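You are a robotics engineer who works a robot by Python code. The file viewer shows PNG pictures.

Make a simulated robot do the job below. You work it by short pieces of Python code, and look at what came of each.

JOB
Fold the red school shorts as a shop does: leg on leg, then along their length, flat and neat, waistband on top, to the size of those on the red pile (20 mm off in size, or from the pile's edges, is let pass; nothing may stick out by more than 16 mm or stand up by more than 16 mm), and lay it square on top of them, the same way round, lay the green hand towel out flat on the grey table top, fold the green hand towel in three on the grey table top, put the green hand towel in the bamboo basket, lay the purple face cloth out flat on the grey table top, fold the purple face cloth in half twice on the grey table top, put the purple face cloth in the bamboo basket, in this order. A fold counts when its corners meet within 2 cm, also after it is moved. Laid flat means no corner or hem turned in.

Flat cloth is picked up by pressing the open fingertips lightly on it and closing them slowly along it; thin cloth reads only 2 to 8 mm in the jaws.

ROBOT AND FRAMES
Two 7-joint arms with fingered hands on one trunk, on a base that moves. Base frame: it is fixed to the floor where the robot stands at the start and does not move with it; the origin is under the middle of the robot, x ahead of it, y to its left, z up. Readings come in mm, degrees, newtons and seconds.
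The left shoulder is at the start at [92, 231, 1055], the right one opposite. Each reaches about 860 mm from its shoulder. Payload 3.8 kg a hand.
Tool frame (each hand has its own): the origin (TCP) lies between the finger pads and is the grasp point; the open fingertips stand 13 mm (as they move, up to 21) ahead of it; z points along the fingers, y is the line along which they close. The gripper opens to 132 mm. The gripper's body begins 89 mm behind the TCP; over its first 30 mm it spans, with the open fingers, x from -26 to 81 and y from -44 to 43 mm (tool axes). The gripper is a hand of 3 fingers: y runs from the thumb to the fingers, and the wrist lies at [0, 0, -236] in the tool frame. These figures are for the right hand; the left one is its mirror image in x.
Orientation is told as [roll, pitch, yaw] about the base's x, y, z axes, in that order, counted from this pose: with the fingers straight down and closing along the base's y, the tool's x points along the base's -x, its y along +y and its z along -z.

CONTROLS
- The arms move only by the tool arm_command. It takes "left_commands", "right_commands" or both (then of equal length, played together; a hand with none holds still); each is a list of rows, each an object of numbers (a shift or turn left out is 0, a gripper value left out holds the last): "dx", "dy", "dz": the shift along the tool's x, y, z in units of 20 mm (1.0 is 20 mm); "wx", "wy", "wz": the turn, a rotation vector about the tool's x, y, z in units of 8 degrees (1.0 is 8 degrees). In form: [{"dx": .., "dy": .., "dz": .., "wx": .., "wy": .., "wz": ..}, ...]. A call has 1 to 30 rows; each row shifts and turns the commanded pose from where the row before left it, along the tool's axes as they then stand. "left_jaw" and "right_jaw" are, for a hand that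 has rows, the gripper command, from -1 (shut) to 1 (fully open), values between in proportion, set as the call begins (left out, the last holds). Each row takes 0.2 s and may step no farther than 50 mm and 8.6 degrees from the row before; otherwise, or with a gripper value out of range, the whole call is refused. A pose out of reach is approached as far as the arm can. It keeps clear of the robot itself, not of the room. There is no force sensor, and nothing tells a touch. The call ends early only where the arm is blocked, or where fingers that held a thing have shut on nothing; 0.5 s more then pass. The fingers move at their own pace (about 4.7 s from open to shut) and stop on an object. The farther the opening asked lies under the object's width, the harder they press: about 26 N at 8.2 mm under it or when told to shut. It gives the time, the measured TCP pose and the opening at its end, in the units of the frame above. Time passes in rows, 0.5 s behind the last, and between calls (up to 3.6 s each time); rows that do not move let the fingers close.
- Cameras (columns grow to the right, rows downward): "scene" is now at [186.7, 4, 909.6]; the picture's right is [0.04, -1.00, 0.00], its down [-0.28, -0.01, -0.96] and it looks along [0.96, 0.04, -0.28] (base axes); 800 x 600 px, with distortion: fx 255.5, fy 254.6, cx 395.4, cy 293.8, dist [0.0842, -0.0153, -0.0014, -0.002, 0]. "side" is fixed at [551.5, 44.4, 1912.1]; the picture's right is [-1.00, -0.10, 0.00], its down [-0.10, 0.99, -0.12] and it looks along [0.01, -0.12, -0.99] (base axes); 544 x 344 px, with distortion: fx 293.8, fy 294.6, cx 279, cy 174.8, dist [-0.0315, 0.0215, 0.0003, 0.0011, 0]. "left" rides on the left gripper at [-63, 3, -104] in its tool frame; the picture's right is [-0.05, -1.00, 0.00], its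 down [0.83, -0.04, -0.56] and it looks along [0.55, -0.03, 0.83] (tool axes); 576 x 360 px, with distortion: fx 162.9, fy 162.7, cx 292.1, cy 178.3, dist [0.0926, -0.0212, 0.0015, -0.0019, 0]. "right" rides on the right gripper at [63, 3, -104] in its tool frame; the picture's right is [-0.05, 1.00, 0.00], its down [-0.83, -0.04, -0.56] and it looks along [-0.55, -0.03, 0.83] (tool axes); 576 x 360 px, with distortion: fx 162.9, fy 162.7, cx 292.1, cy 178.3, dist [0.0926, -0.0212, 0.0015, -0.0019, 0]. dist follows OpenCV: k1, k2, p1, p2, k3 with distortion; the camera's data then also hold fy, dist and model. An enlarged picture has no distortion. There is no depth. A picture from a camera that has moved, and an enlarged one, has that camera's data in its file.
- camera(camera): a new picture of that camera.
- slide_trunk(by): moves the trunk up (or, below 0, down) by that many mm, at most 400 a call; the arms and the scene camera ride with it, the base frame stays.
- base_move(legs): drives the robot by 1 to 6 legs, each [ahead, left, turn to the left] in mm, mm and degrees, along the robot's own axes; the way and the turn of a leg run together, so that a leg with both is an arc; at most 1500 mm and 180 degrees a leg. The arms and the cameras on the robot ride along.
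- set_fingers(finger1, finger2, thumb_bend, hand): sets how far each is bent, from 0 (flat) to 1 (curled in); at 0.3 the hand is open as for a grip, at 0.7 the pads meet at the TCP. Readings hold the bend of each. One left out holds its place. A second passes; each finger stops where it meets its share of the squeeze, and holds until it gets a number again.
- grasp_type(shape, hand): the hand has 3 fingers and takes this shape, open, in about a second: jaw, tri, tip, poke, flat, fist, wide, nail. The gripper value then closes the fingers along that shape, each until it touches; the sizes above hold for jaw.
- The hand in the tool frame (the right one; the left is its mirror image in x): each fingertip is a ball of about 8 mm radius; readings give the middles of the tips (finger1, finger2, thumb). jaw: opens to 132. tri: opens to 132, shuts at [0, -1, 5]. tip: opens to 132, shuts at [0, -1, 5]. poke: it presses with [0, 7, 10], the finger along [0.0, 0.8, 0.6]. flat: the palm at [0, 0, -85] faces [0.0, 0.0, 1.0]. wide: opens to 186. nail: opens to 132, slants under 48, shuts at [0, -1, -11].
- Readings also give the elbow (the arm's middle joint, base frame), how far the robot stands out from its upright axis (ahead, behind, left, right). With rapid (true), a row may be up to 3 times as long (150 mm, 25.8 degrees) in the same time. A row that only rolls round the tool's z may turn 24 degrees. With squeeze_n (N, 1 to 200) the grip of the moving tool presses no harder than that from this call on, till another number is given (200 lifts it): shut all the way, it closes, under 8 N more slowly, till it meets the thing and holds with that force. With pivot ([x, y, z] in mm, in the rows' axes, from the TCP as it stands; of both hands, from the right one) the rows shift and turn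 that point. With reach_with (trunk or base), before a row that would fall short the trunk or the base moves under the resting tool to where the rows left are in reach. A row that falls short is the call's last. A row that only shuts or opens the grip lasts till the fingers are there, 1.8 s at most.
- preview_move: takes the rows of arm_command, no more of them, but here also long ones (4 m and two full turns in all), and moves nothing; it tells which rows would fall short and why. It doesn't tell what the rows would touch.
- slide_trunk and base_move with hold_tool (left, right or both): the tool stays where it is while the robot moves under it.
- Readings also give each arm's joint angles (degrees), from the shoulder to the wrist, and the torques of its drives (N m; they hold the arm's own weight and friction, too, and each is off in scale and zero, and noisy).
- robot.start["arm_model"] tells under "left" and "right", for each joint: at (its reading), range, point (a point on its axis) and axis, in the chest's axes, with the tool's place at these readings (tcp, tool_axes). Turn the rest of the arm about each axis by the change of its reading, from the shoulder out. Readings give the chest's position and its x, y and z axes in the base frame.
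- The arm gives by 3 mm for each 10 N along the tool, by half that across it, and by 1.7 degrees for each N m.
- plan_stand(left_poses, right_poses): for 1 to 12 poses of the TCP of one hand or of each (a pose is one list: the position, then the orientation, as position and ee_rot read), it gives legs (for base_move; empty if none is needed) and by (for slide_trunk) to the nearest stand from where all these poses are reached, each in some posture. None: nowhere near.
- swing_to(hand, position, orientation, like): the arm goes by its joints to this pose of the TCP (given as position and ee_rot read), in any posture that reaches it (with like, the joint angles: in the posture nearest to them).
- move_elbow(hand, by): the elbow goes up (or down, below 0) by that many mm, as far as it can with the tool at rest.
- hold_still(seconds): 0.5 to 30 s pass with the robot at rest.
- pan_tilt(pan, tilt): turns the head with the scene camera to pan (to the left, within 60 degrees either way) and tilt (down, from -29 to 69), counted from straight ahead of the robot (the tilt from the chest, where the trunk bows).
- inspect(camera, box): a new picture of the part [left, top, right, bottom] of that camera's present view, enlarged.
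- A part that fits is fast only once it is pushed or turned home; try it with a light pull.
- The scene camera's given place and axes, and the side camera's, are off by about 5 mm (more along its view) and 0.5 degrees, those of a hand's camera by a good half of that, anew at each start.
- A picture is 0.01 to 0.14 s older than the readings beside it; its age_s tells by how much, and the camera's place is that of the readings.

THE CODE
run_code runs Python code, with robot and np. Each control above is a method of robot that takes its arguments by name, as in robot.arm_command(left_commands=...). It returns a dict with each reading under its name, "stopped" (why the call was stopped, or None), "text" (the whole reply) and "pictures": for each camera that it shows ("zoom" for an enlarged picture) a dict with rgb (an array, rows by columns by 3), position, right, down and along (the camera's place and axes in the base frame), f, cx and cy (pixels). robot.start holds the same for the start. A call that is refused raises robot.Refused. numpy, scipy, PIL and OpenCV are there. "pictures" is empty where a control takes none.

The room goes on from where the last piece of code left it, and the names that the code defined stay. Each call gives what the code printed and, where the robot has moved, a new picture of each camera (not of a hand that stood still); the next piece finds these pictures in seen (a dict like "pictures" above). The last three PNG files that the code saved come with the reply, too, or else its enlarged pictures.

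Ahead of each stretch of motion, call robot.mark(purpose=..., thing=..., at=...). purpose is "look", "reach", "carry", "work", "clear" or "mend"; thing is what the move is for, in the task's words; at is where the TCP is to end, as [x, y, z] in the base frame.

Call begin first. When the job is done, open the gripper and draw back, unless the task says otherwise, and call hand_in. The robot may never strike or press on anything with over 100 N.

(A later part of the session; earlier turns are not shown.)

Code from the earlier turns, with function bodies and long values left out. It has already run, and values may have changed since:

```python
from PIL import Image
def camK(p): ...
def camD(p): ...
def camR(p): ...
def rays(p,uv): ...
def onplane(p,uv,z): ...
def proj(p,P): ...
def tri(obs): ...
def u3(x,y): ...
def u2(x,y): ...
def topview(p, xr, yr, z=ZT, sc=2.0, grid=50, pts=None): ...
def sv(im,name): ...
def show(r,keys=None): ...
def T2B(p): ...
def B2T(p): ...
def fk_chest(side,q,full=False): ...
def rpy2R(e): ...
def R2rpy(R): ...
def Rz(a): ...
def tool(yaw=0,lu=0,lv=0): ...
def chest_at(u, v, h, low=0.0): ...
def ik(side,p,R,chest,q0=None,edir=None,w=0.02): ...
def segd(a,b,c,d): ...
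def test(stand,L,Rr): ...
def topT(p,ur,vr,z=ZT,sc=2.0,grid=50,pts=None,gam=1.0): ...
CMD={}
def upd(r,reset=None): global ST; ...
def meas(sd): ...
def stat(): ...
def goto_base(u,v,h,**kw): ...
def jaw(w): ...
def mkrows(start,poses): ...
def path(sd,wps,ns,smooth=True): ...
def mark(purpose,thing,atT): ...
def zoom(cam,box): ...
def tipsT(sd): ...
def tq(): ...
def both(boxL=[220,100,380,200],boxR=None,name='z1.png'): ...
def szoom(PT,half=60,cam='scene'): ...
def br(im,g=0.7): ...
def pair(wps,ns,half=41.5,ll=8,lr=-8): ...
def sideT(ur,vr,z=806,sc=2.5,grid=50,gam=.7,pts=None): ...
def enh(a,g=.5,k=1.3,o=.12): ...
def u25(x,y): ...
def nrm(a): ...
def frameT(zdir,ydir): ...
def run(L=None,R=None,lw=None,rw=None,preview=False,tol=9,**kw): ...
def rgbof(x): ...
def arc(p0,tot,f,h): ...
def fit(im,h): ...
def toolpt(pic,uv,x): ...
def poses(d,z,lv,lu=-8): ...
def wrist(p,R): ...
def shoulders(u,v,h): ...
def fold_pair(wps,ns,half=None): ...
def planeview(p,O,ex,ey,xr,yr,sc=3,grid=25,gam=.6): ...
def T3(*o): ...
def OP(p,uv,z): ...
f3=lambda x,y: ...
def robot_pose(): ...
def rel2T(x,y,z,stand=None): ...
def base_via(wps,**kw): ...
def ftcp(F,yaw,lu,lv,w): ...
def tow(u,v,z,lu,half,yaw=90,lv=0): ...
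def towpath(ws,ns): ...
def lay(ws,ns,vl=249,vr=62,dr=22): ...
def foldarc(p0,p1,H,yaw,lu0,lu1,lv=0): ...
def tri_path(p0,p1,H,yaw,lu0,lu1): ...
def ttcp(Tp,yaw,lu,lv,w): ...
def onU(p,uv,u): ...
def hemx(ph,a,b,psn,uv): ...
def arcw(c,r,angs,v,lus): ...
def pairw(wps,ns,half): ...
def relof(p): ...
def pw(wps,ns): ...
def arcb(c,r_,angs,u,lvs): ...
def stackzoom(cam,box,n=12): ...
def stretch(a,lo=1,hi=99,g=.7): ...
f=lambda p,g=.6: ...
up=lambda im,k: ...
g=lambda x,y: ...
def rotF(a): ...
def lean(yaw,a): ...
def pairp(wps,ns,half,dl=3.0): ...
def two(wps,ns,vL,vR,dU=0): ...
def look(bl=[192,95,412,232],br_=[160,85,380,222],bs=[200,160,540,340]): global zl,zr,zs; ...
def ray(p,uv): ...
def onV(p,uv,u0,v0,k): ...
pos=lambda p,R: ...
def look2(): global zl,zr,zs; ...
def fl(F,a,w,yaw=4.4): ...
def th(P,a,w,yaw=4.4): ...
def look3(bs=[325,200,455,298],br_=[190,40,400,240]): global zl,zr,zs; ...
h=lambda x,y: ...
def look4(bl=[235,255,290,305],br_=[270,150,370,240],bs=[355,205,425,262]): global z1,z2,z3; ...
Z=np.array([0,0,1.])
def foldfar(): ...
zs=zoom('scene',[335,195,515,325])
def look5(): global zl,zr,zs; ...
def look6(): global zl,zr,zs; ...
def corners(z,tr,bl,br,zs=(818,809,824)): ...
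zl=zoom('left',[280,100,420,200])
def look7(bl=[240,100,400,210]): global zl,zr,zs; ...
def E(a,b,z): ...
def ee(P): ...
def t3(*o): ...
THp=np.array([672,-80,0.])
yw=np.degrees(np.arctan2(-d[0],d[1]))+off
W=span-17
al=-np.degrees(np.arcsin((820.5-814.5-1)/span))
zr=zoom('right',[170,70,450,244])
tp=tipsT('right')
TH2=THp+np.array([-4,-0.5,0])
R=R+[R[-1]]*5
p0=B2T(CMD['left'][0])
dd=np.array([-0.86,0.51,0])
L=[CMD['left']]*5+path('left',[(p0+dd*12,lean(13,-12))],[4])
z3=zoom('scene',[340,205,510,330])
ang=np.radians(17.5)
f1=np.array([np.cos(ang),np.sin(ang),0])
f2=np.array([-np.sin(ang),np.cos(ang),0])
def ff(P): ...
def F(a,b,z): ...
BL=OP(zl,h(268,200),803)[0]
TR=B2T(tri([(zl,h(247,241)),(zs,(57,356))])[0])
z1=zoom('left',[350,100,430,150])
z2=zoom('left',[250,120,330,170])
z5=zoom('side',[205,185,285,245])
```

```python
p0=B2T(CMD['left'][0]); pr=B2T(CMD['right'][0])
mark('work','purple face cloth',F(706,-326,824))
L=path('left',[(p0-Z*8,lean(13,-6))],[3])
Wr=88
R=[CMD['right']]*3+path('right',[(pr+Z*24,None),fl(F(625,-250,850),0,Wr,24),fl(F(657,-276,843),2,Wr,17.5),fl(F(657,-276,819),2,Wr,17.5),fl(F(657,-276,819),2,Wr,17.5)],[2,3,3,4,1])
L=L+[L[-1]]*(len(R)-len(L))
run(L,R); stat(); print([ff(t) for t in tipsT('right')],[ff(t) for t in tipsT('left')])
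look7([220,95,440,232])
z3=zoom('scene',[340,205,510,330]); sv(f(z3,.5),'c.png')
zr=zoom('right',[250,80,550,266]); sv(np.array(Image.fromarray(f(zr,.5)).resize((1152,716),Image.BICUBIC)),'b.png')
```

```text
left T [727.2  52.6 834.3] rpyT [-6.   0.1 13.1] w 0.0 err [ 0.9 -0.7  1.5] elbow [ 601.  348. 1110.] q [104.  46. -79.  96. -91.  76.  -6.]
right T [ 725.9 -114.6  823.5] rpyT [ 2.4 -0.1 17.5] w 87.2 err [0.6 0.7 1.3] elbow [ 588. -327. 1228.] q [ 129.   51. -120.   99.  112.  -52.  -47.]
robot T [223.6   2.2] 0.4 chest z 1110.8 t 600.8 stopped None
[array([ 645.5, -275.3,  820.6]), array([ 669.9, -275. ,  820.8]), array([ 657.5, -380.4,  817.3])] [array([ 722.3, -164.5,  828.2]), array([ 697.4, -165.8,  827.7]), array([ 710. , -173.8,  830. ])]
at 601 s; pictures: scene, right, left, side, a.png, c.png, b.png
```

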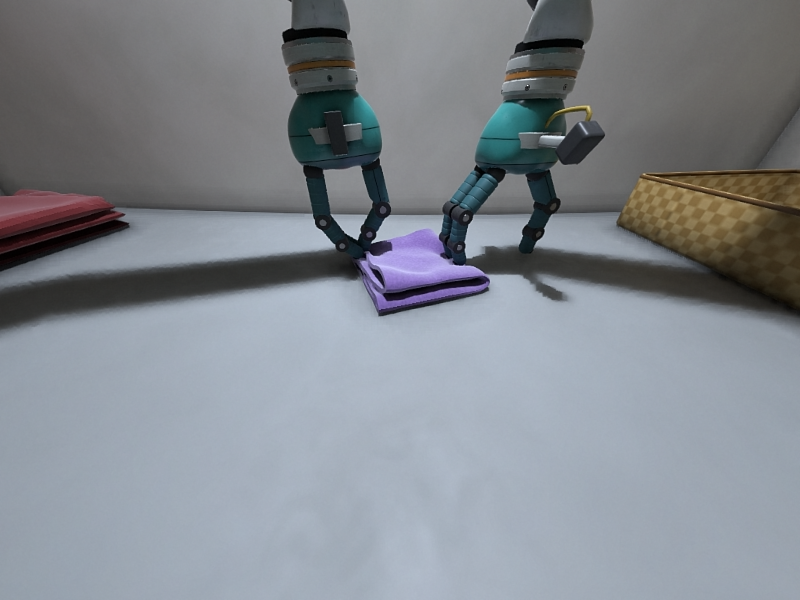

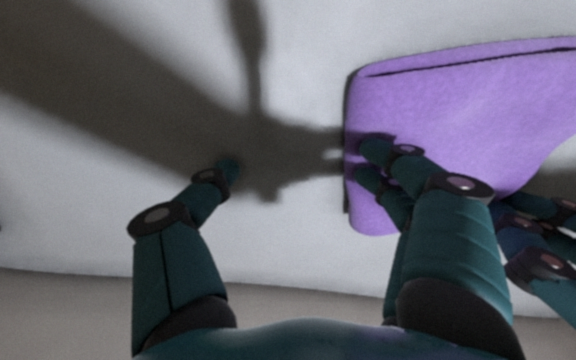

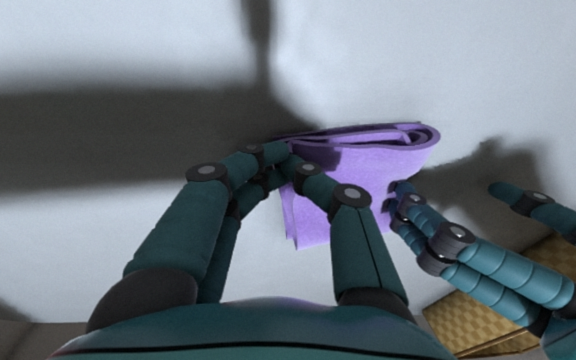

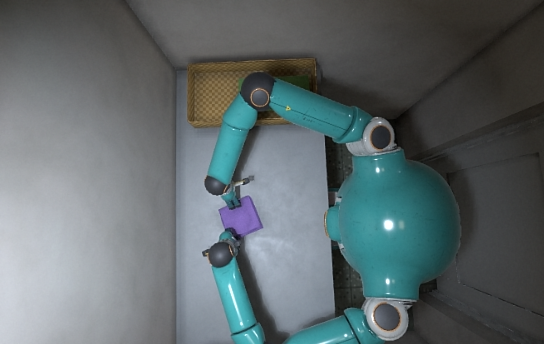

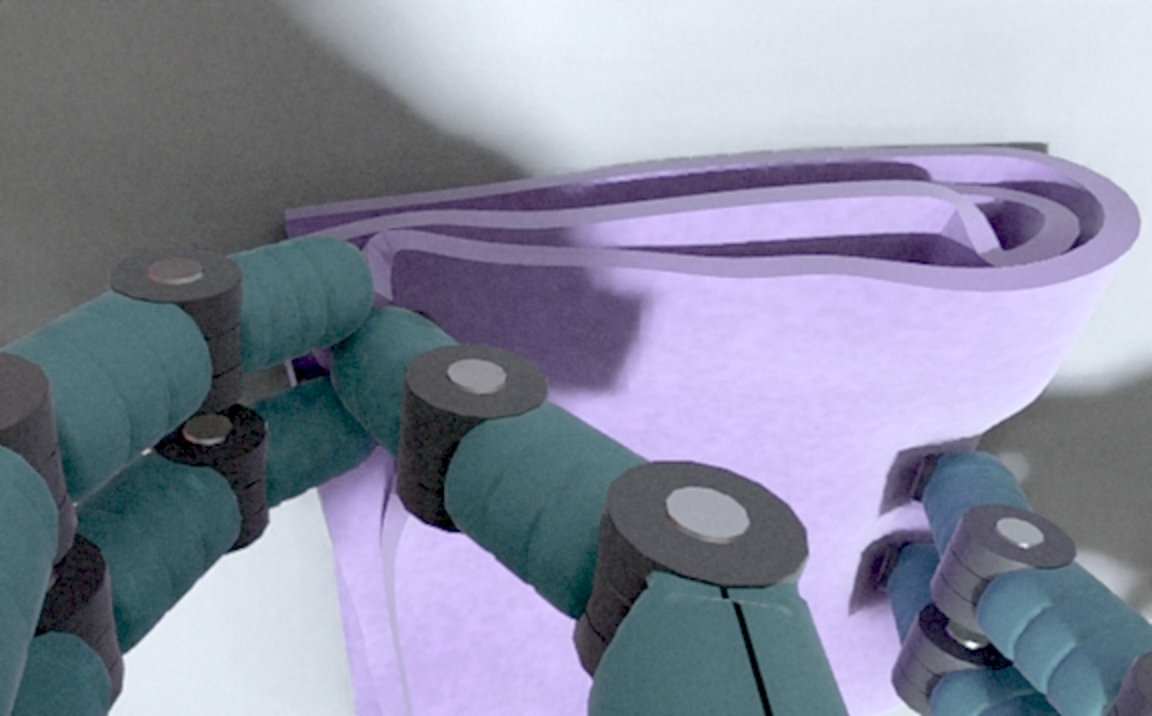

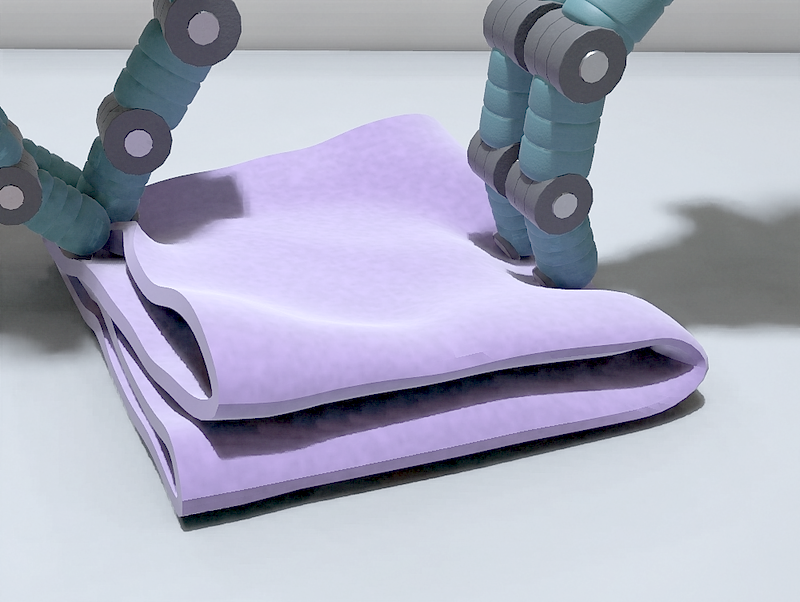

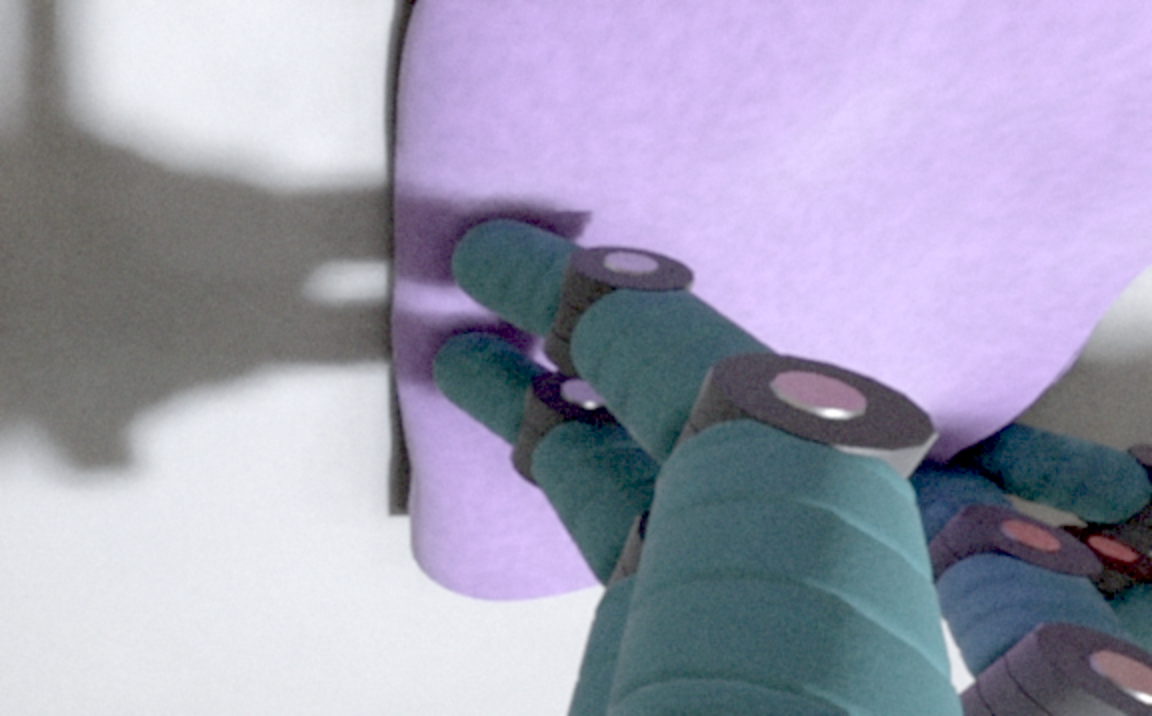

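```python
tp=tipsT('right')
for q,t in zip(((500,265),(475,372)),tp): print(ff(t),'seen',ff(OP(zr,h(*q),t[2])[0]))
print('nose at press',ff(OP(zr,h(394,300),808)[0]),'near',ff(OP(zr,h(402,60),812)[0]))
apex=tri([(zl,h(1000,287)),(z3,(412,114))]); print('apex',ff(B2T(apex[0])),apex[1])
for z in (822,830,838): print(z,'far nose side',ff(OP(zr,h(412,545),z)[0]),'far top',ff(OP(zr,h(490,600),z)[0]))
print('BL',ff(OP(zl,h(286,213),803)[0]))
```

```text
[ 645.5 -275.3  820.6] seen [ 646.3 -270.   820.6]
[ 669.9 -275.   820.8] seen [ 669.5 -270.2  820.8]
nose at press [ 658.7 -284.1  808. ] near [ 612.3 -289.8  812. ]
apex [ 717.6 -261.1  832.1] [3.0, 3.0]
822 far nose side [ 718.6 -276.5  822. ] far top [ 742.1 -252.5  822. ]
830 far nose side [ 709.2 -280.4  830. ] far top [ 730.9 -258.4  830. ]
838 far nose side [ 699.9 -284.4  838. ] far top [ 719.8 -264.1  838. ]
BL [ 725.6 -155.3  803. ]
at 601 s; pictures: none, as the robot has not moved
```

```python
R=path('right',[fl(F(658,-275,842),2,Wr,17.5),fl(F(680,-273,853),2,Wr,17.5),fl(F(704,-272,849),2,Wr,17.5),fl(F(704,-273,818.5),2,Wr,17.5),fl(F(704,-273,818.5),2,Wr,17.5)],[2,1,2,5,2])
run(None,R); stat(); print([ff(t) for t in tipsT('right')],[ff(t) for t in tipsT('left')])
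look7([220,95,440,232])
z3=zoom('scene',[340,205,510,330]); sv(f(z3,.5),'c.png')
zr=zoom('right',[250,80,550,266]); sv(np.array(Image.fromarray(f(zr,.5)).resize((1152,716),Image.BICUBIC)),'b.png')
```

```text
left T [727.1  52.6 834.4] rpyT [-6.1  0.1 13.1] w 0.0 err [ 0.8 -0.7  1.6] elbow [ 601.  348. 1109.] q [104.  47. -79.  96. -91.  76.  -5.]
right T [769.3 -97.7 822.8] rpyT [ 2.5 -0.2 17.5] w 88.0 err [0.1 0.7 1.1] elbow [ 602. -304. 1207.] q [ 126.   46. -117.   86.  116.  -56.  -54.]
robot T [223.6   2.2] 0.4 chest z 1109.1 t 603.6 stopped None
[array([ 692. , -272.1,  819.9]), array([ 716.4, -271.9,  820.2]), array([ 704. , -377.3,  816.5])] [array([ 722.2, -164.5,  828.3]), array([ 697.3, -165.7,  827.8]), array([ 710. , -173.8,  830.1])]
at 604 s; pictures: scene, right, side, a.png, c.png, b.png
```

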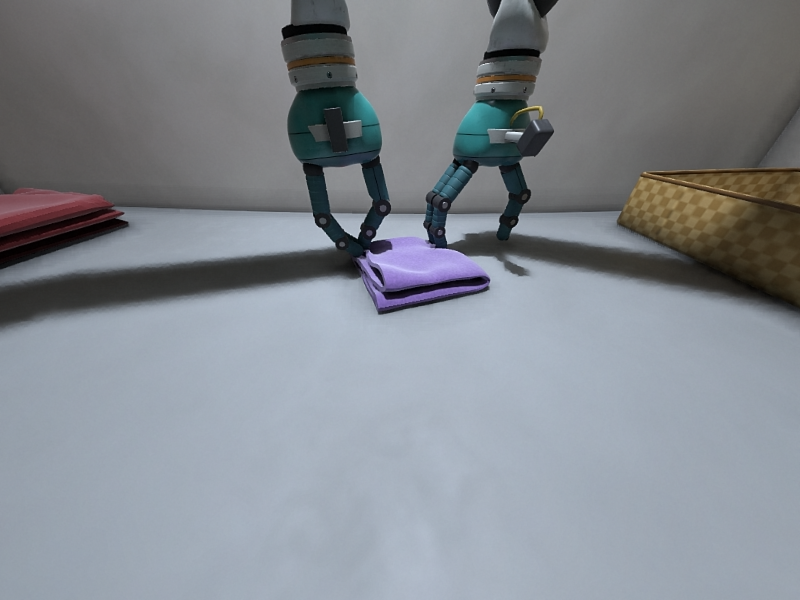

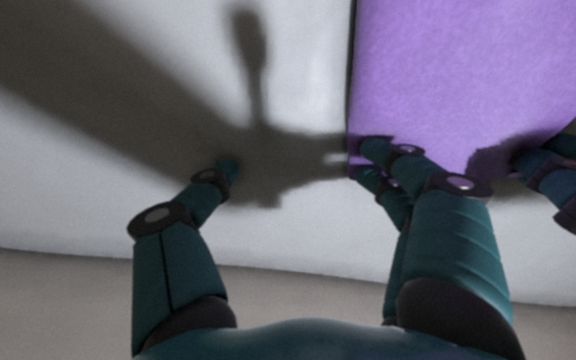

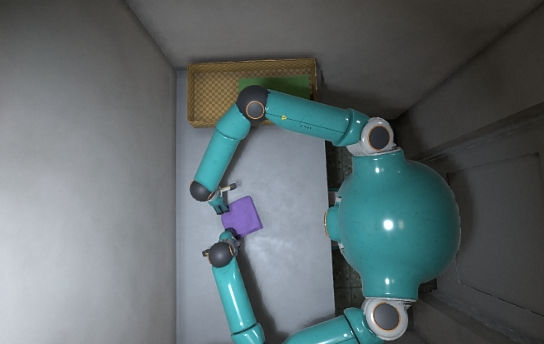

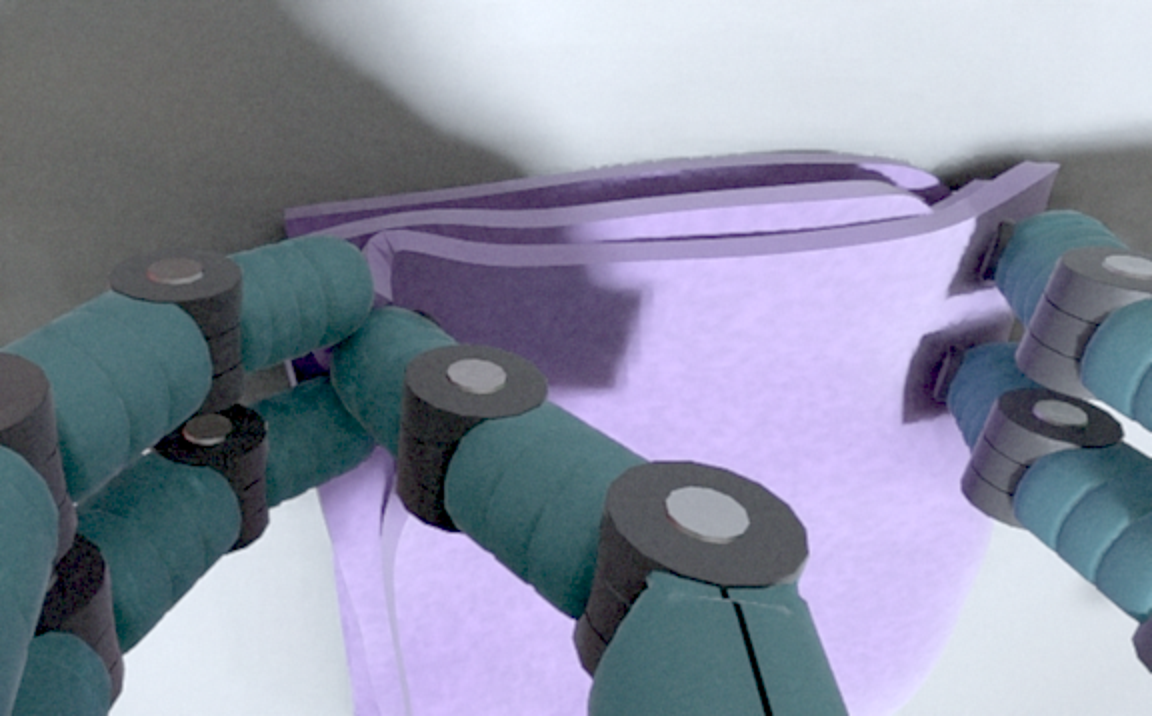

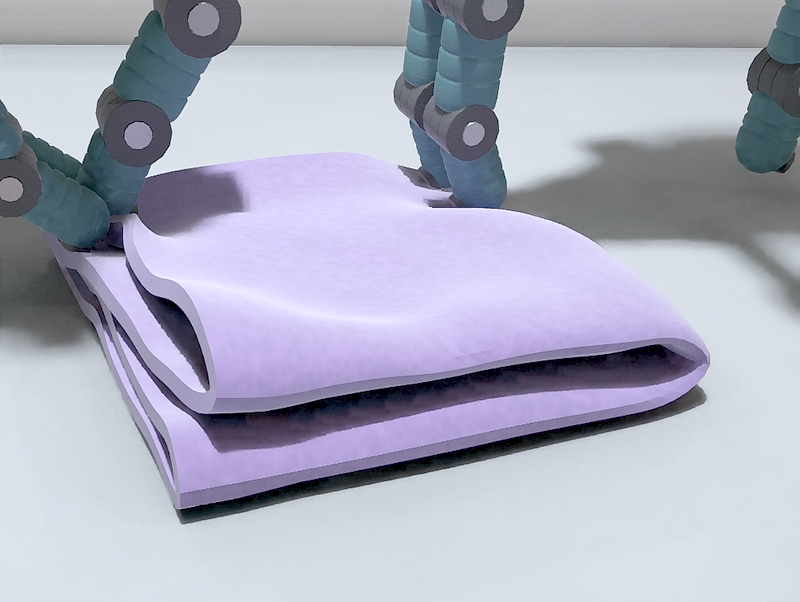

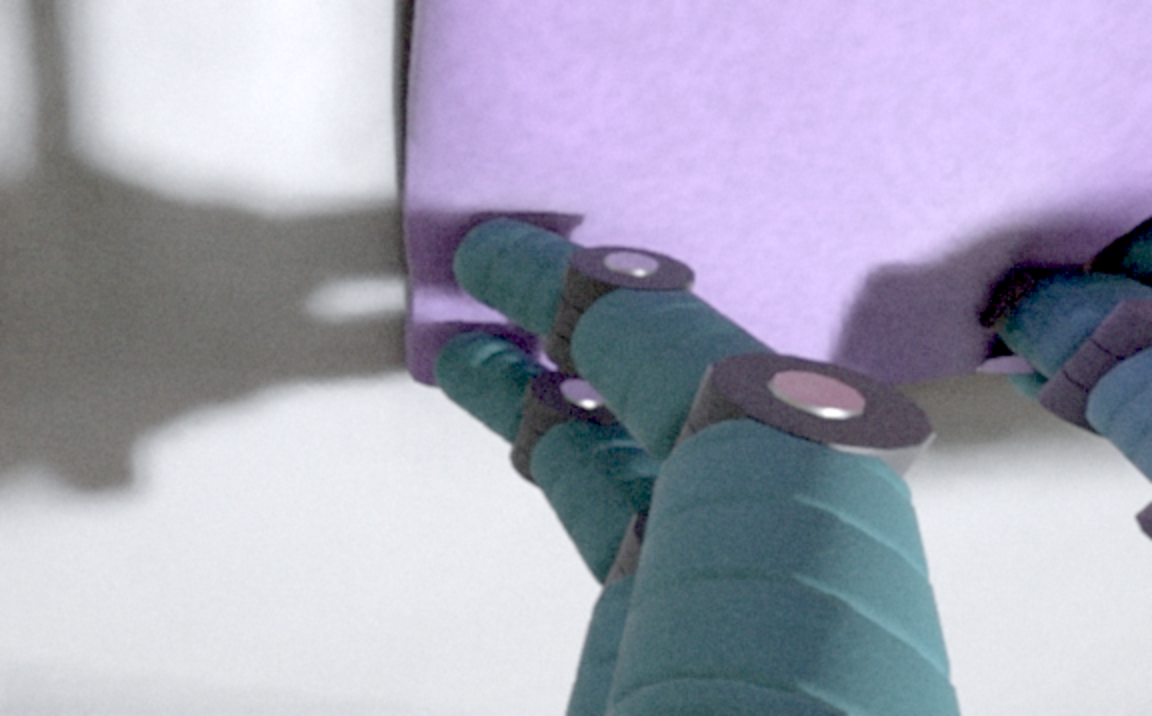

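```python
z1=zoom('left',[365,108,435,152]); sv(np.array(Image.fromarray(f(z1,.5)).resize((1152,716),Image.BICUBIC)),'a.png')
z5=zoom('side',[205,185,285,245]); sv(f(z5,.5),'c.png')
```

```text
at 604 s; pictures: a.png, c.png
```

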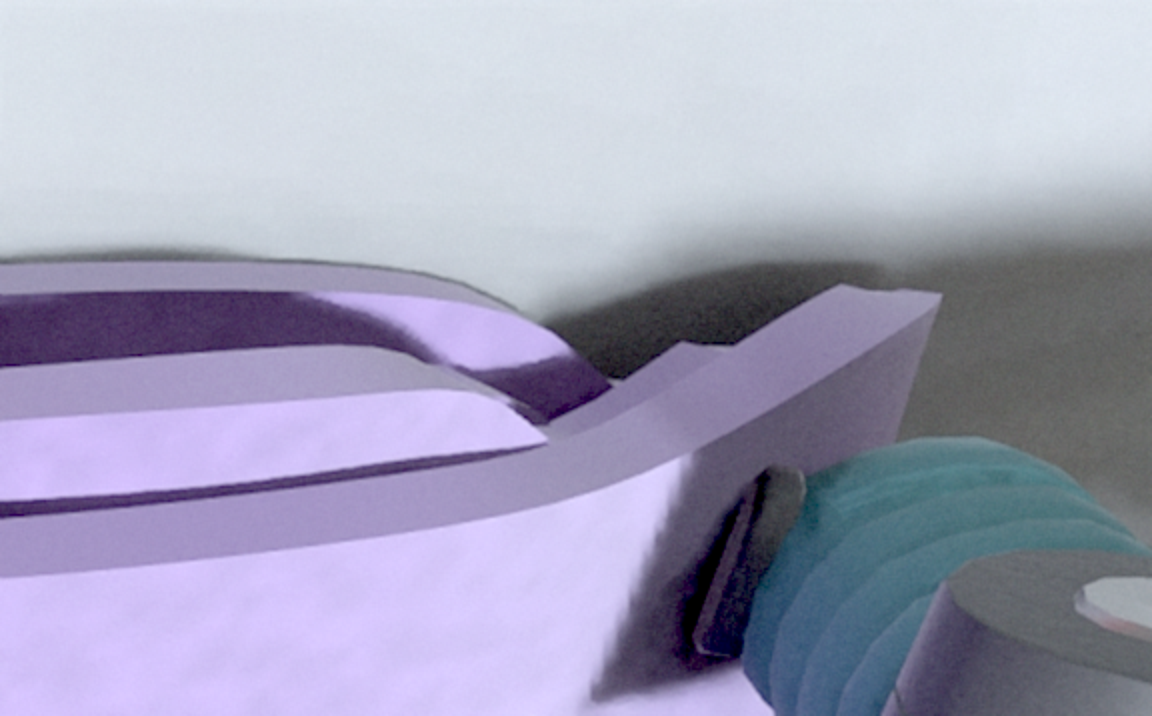

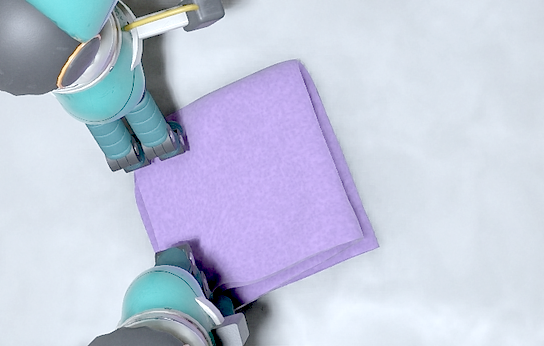

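```python
R=path('right',[fl(F(704,-272,845),2,Wr,17.5),fl(F(704,-256,851),2,Wr,17.5),fl(F(704,-243,845),2,Wr,17.5),fl(F(704,-243,826),2,Wr,17.5)],[3,1,2,4])
run(None,R); stat(); print([ff(t) for t in tipsT('right')],[ff(t) for t in tipsT('left')])
look7([220,95,460,244])
z3=zoom('scene',[340,205,510,330]); sv(f(z3,.5),'c.png')
zr=zoom('right',[250,80,550,266]); sv(np.array(Image.fromarray(f(zr,.5)).resize((1152,716),Image.BICUBIC)),'b.png')
```

```text
left T [727.2  52.6 833.9] rpyT [-6.   0.1 13.1] w 0.0 err [ 0.9 -0.7  1.1] elbow [ 600.  347. 1110.] q [104.  46. -79.  96. -91.  76.  -6.]
right T [760.3 -69.6 828. ] rpyT [ 2.1  0.  17.5] w 87.8 err [ 0.1  0.2 -1.2] elbow [ 604. -282. 1214.] q [ 127.   42. -117.   86.  117.  -56.  -50.]
robot T [223.6   2.2] 0.4 chest z 1111.2 t 606.1 stopped None
[array([ 691.9, -242.7,  824.8]), array([ 716.5, -242.2,  823.7]), array([ 703.9, -347.8,  822.1])] [array([ 722.3, -164.5,  827.8]), array([ 697.4, -165.8,  827.3]), array([ 710. , -173.8,  829.6])]
at 606 s; pictures: scene, right, side, a.png, c.png, b.png
```

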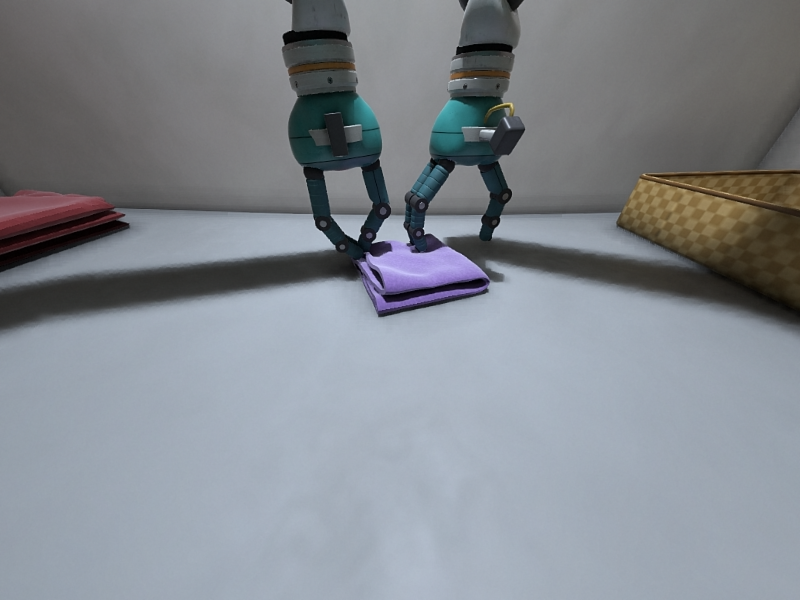

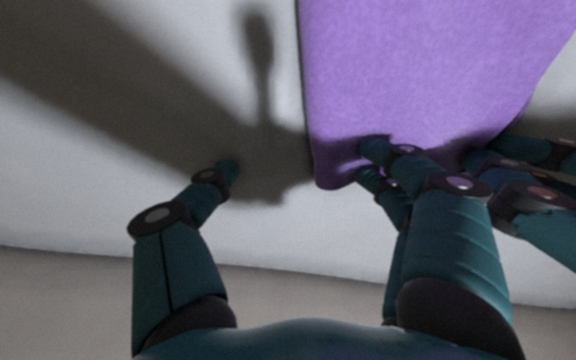

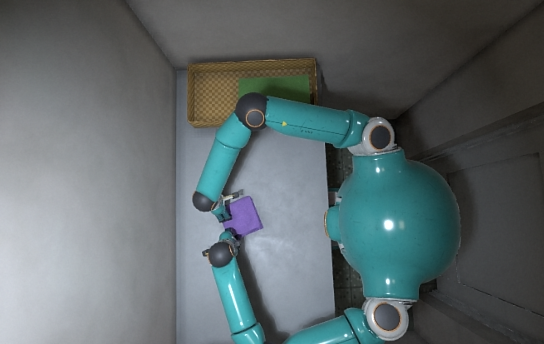

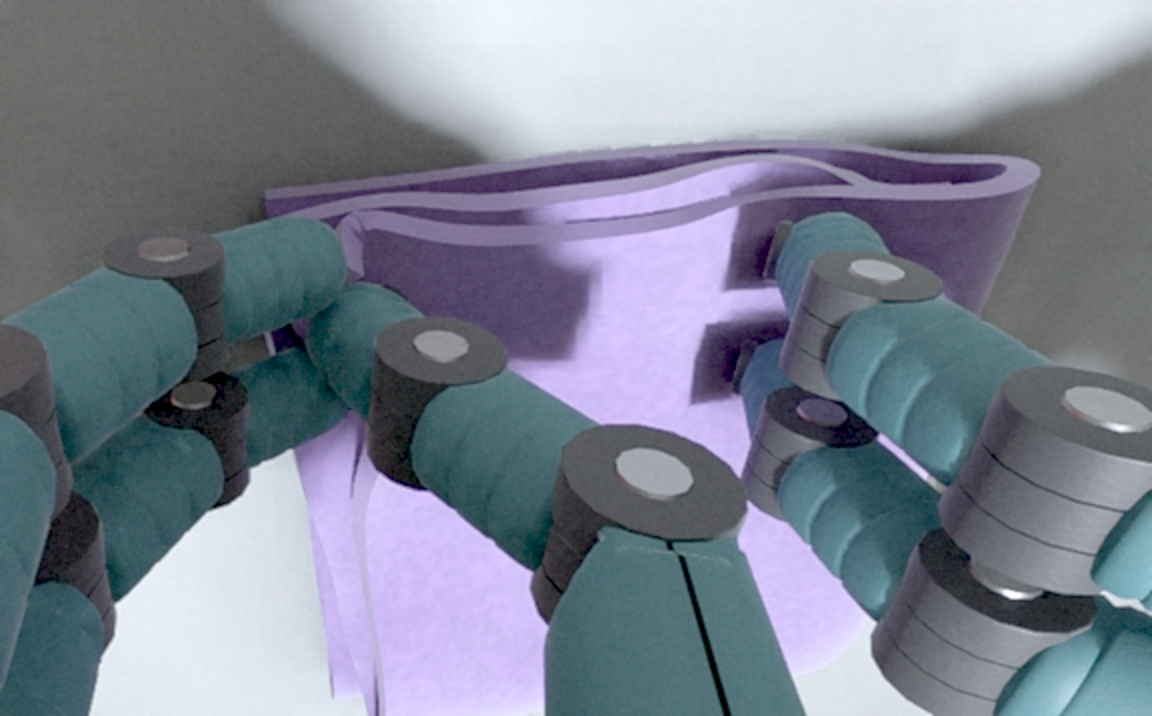

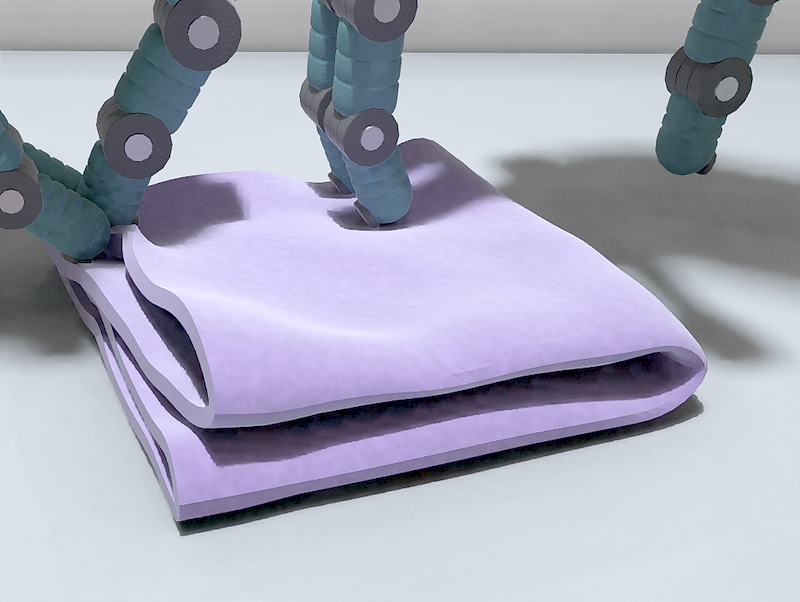

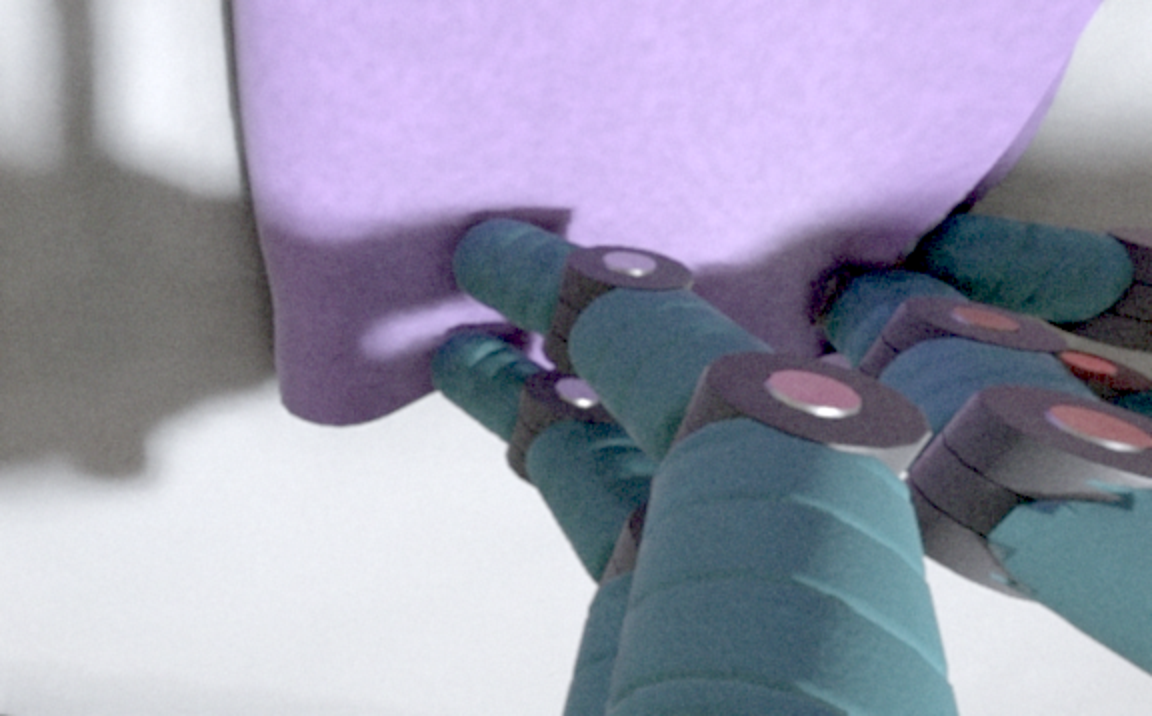

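```python
R=path('right',[fl(F(703,-248,824),2,Wr,17.5),fl(F(703,-276,823),2,Wr,17.5),fl(F(703,-277,818),2,Wr,17.5),fl(F(703,-277,818),2,Wr,17.5)],[1,6,2,1],smooth=False)
run(None,R); stat(); print([ff(t) for t in tipsT('right')],[ff(t) for t in tipsT('left')])
look7([220,95,460,244])
z3=zoom('scene',[340,205,510,330]); sv(f(z3,.5),'c.png')
zr=zoom('right',[250,80,550,266]); sv(np.array(Image.fromarray(f(zr,.5)).resize((1152,716),Image.BICUBIC)),'b.png')
```

```text
left T [727.2  52.7 834.4] rpyT [-6.1  0.1 13.1] w 0.0 err [ 0.9 -0.6  1.6] elbow [ 600.  347. 1111.] q [104.  46. -79.  96. -91.  76.  -6.]
right T [ 769.3 -102.3  822.7] rpyT [ 2.4 -0.1 17.5] w 87.7 err [-0.2  0.3  1.5] elbow [ 600. -306. 1207.] q [ 125.   46. -117.   86.  116.  -56.  -54.]
robot T [223.6   2.2] 0.4 chest z 1111.1 t 608.6 stopped None
[array([ 691.3, -275.2,  819.5]), array([ 715.5, -278.3,  819. ]), array([ 702.6, -381.6,  816.5])] [array([ 722.3, -164.4,  828.3]), array([ 697.5, -165.7,  827.8]), array([ 710.1, -173.8,  830.1])]
at 609 s; pictures: scene, right, side, a.png, c.png, b.png
```

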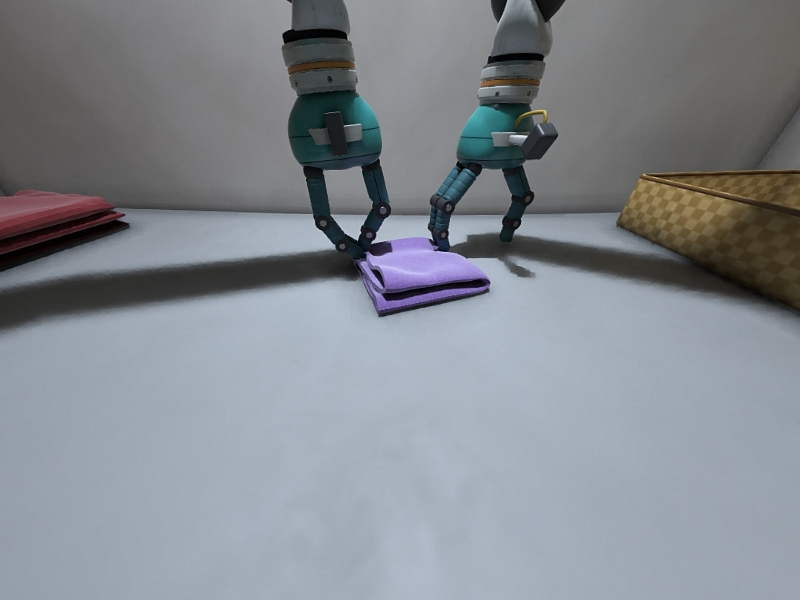

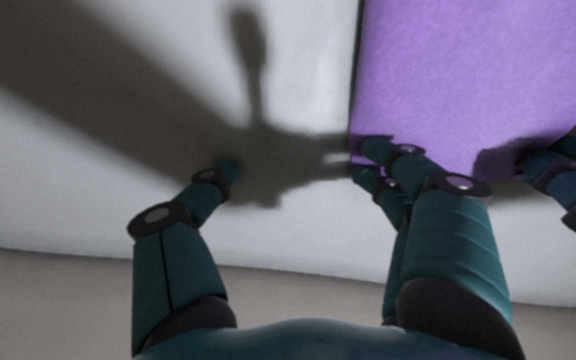

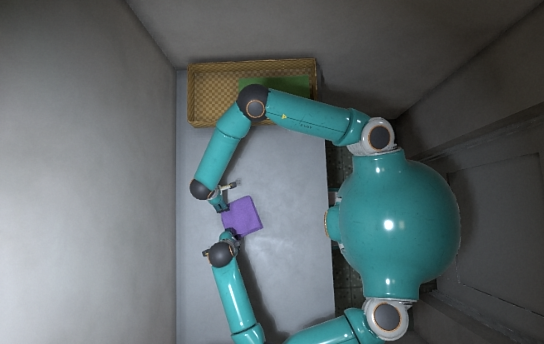

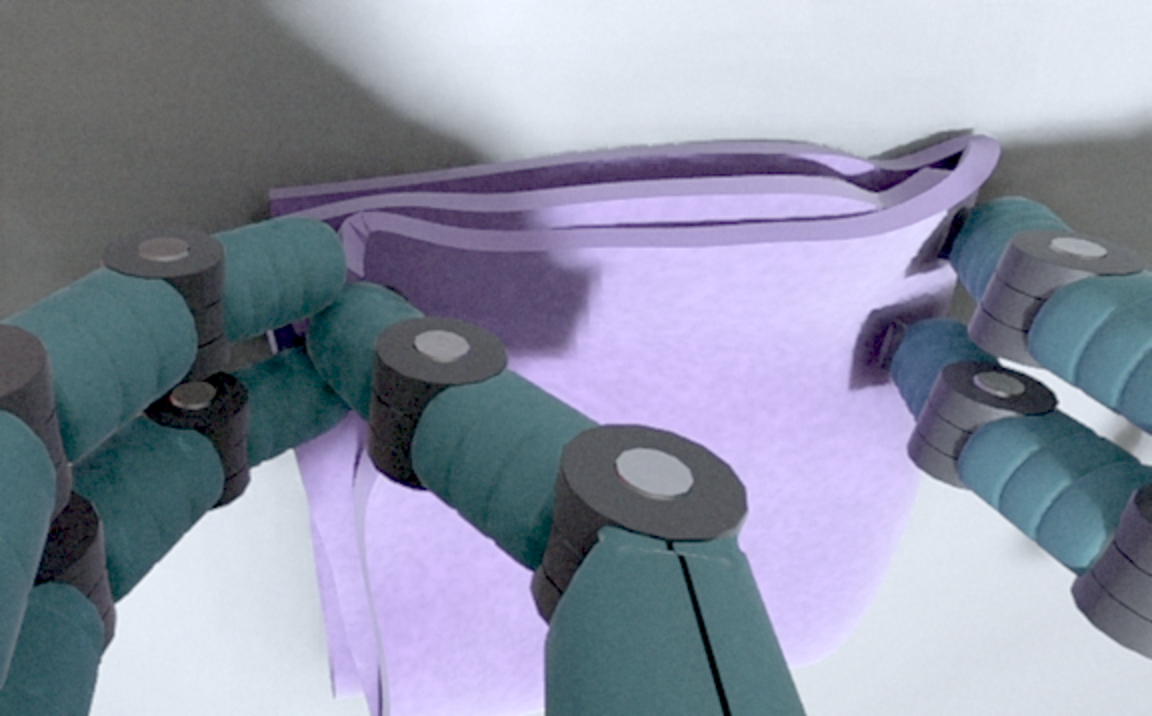

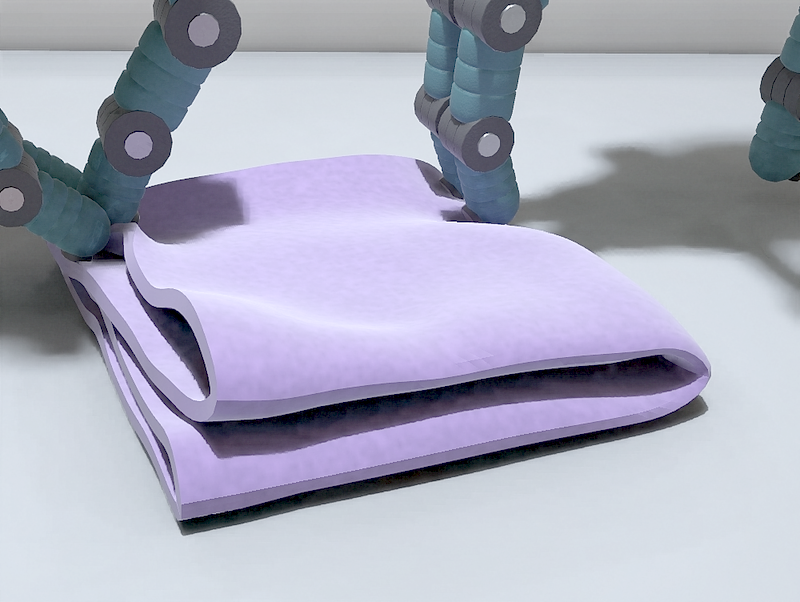

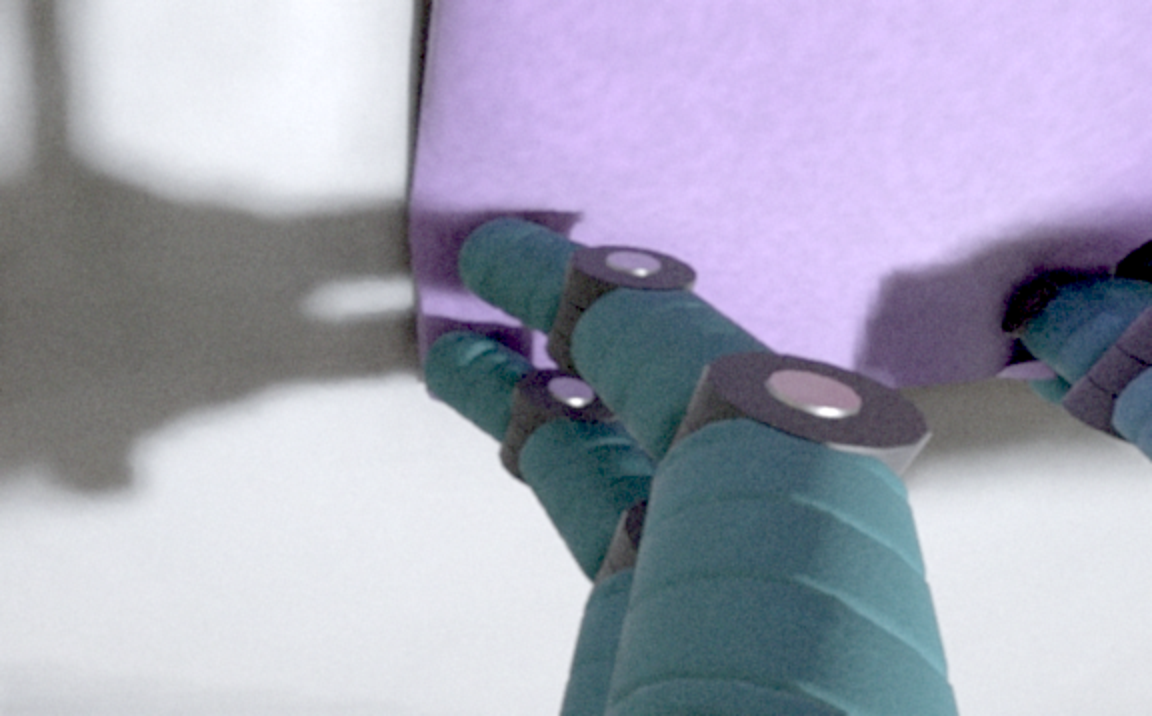

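```python
pr=B2T(CMD['right'][0])
mark('clear','purple face cloth',pr+Z*50)
R=path('right',[(pr+Z*12,None),(pr+Z*50,None)],[2,3])
run(None,R)
tp=tipsT('left'); t1,t2=tp[2]@f1-1,tp[2]@f2+0.5
L=path('left',[th(F(t1,t2,830),0,14,14),th(F(t1,t2+1,829.5),8,34,15)],[3,4],smooth=False)
run(L,None,lw=34); stat(); print([ff(t) for t in tipsT('left')])
look7([250,95,490,244])
z3=zoom('scene',[340,205,510,330]); sv(f(z3,.5),'b.png')
```

```text
left T [723.   72.8 838.2] rpyT [ 7.8  0.1 14.9] w 34.8 err [ 1.4 -0.6  1.1] elbow [ 611.  311. 1123.] q [108.  41. -83.  90. -89.  88.  -3.]
right T [ 769.6 -102.9  869.9] rpyT [ 1.9 -0.1 17.5] w 87.1 err [ 0.1 -0.4 -1.3] elbow [ 590. -311. 1234.] q [ 131.   48. -116.   88.  119.  -61.  -55.]
robot T [223.6   2.2] 0.4 chest z 1109.7 t 611.8 stopped None
[array([ 724. , -123. ,  835.6]), array([ 700.1, -122.4,  836.5]), array([ 710. , -174.6,  831.3])]
at 612 s; pictures: scene, right, left, side, a.png, c.png, b.png
```

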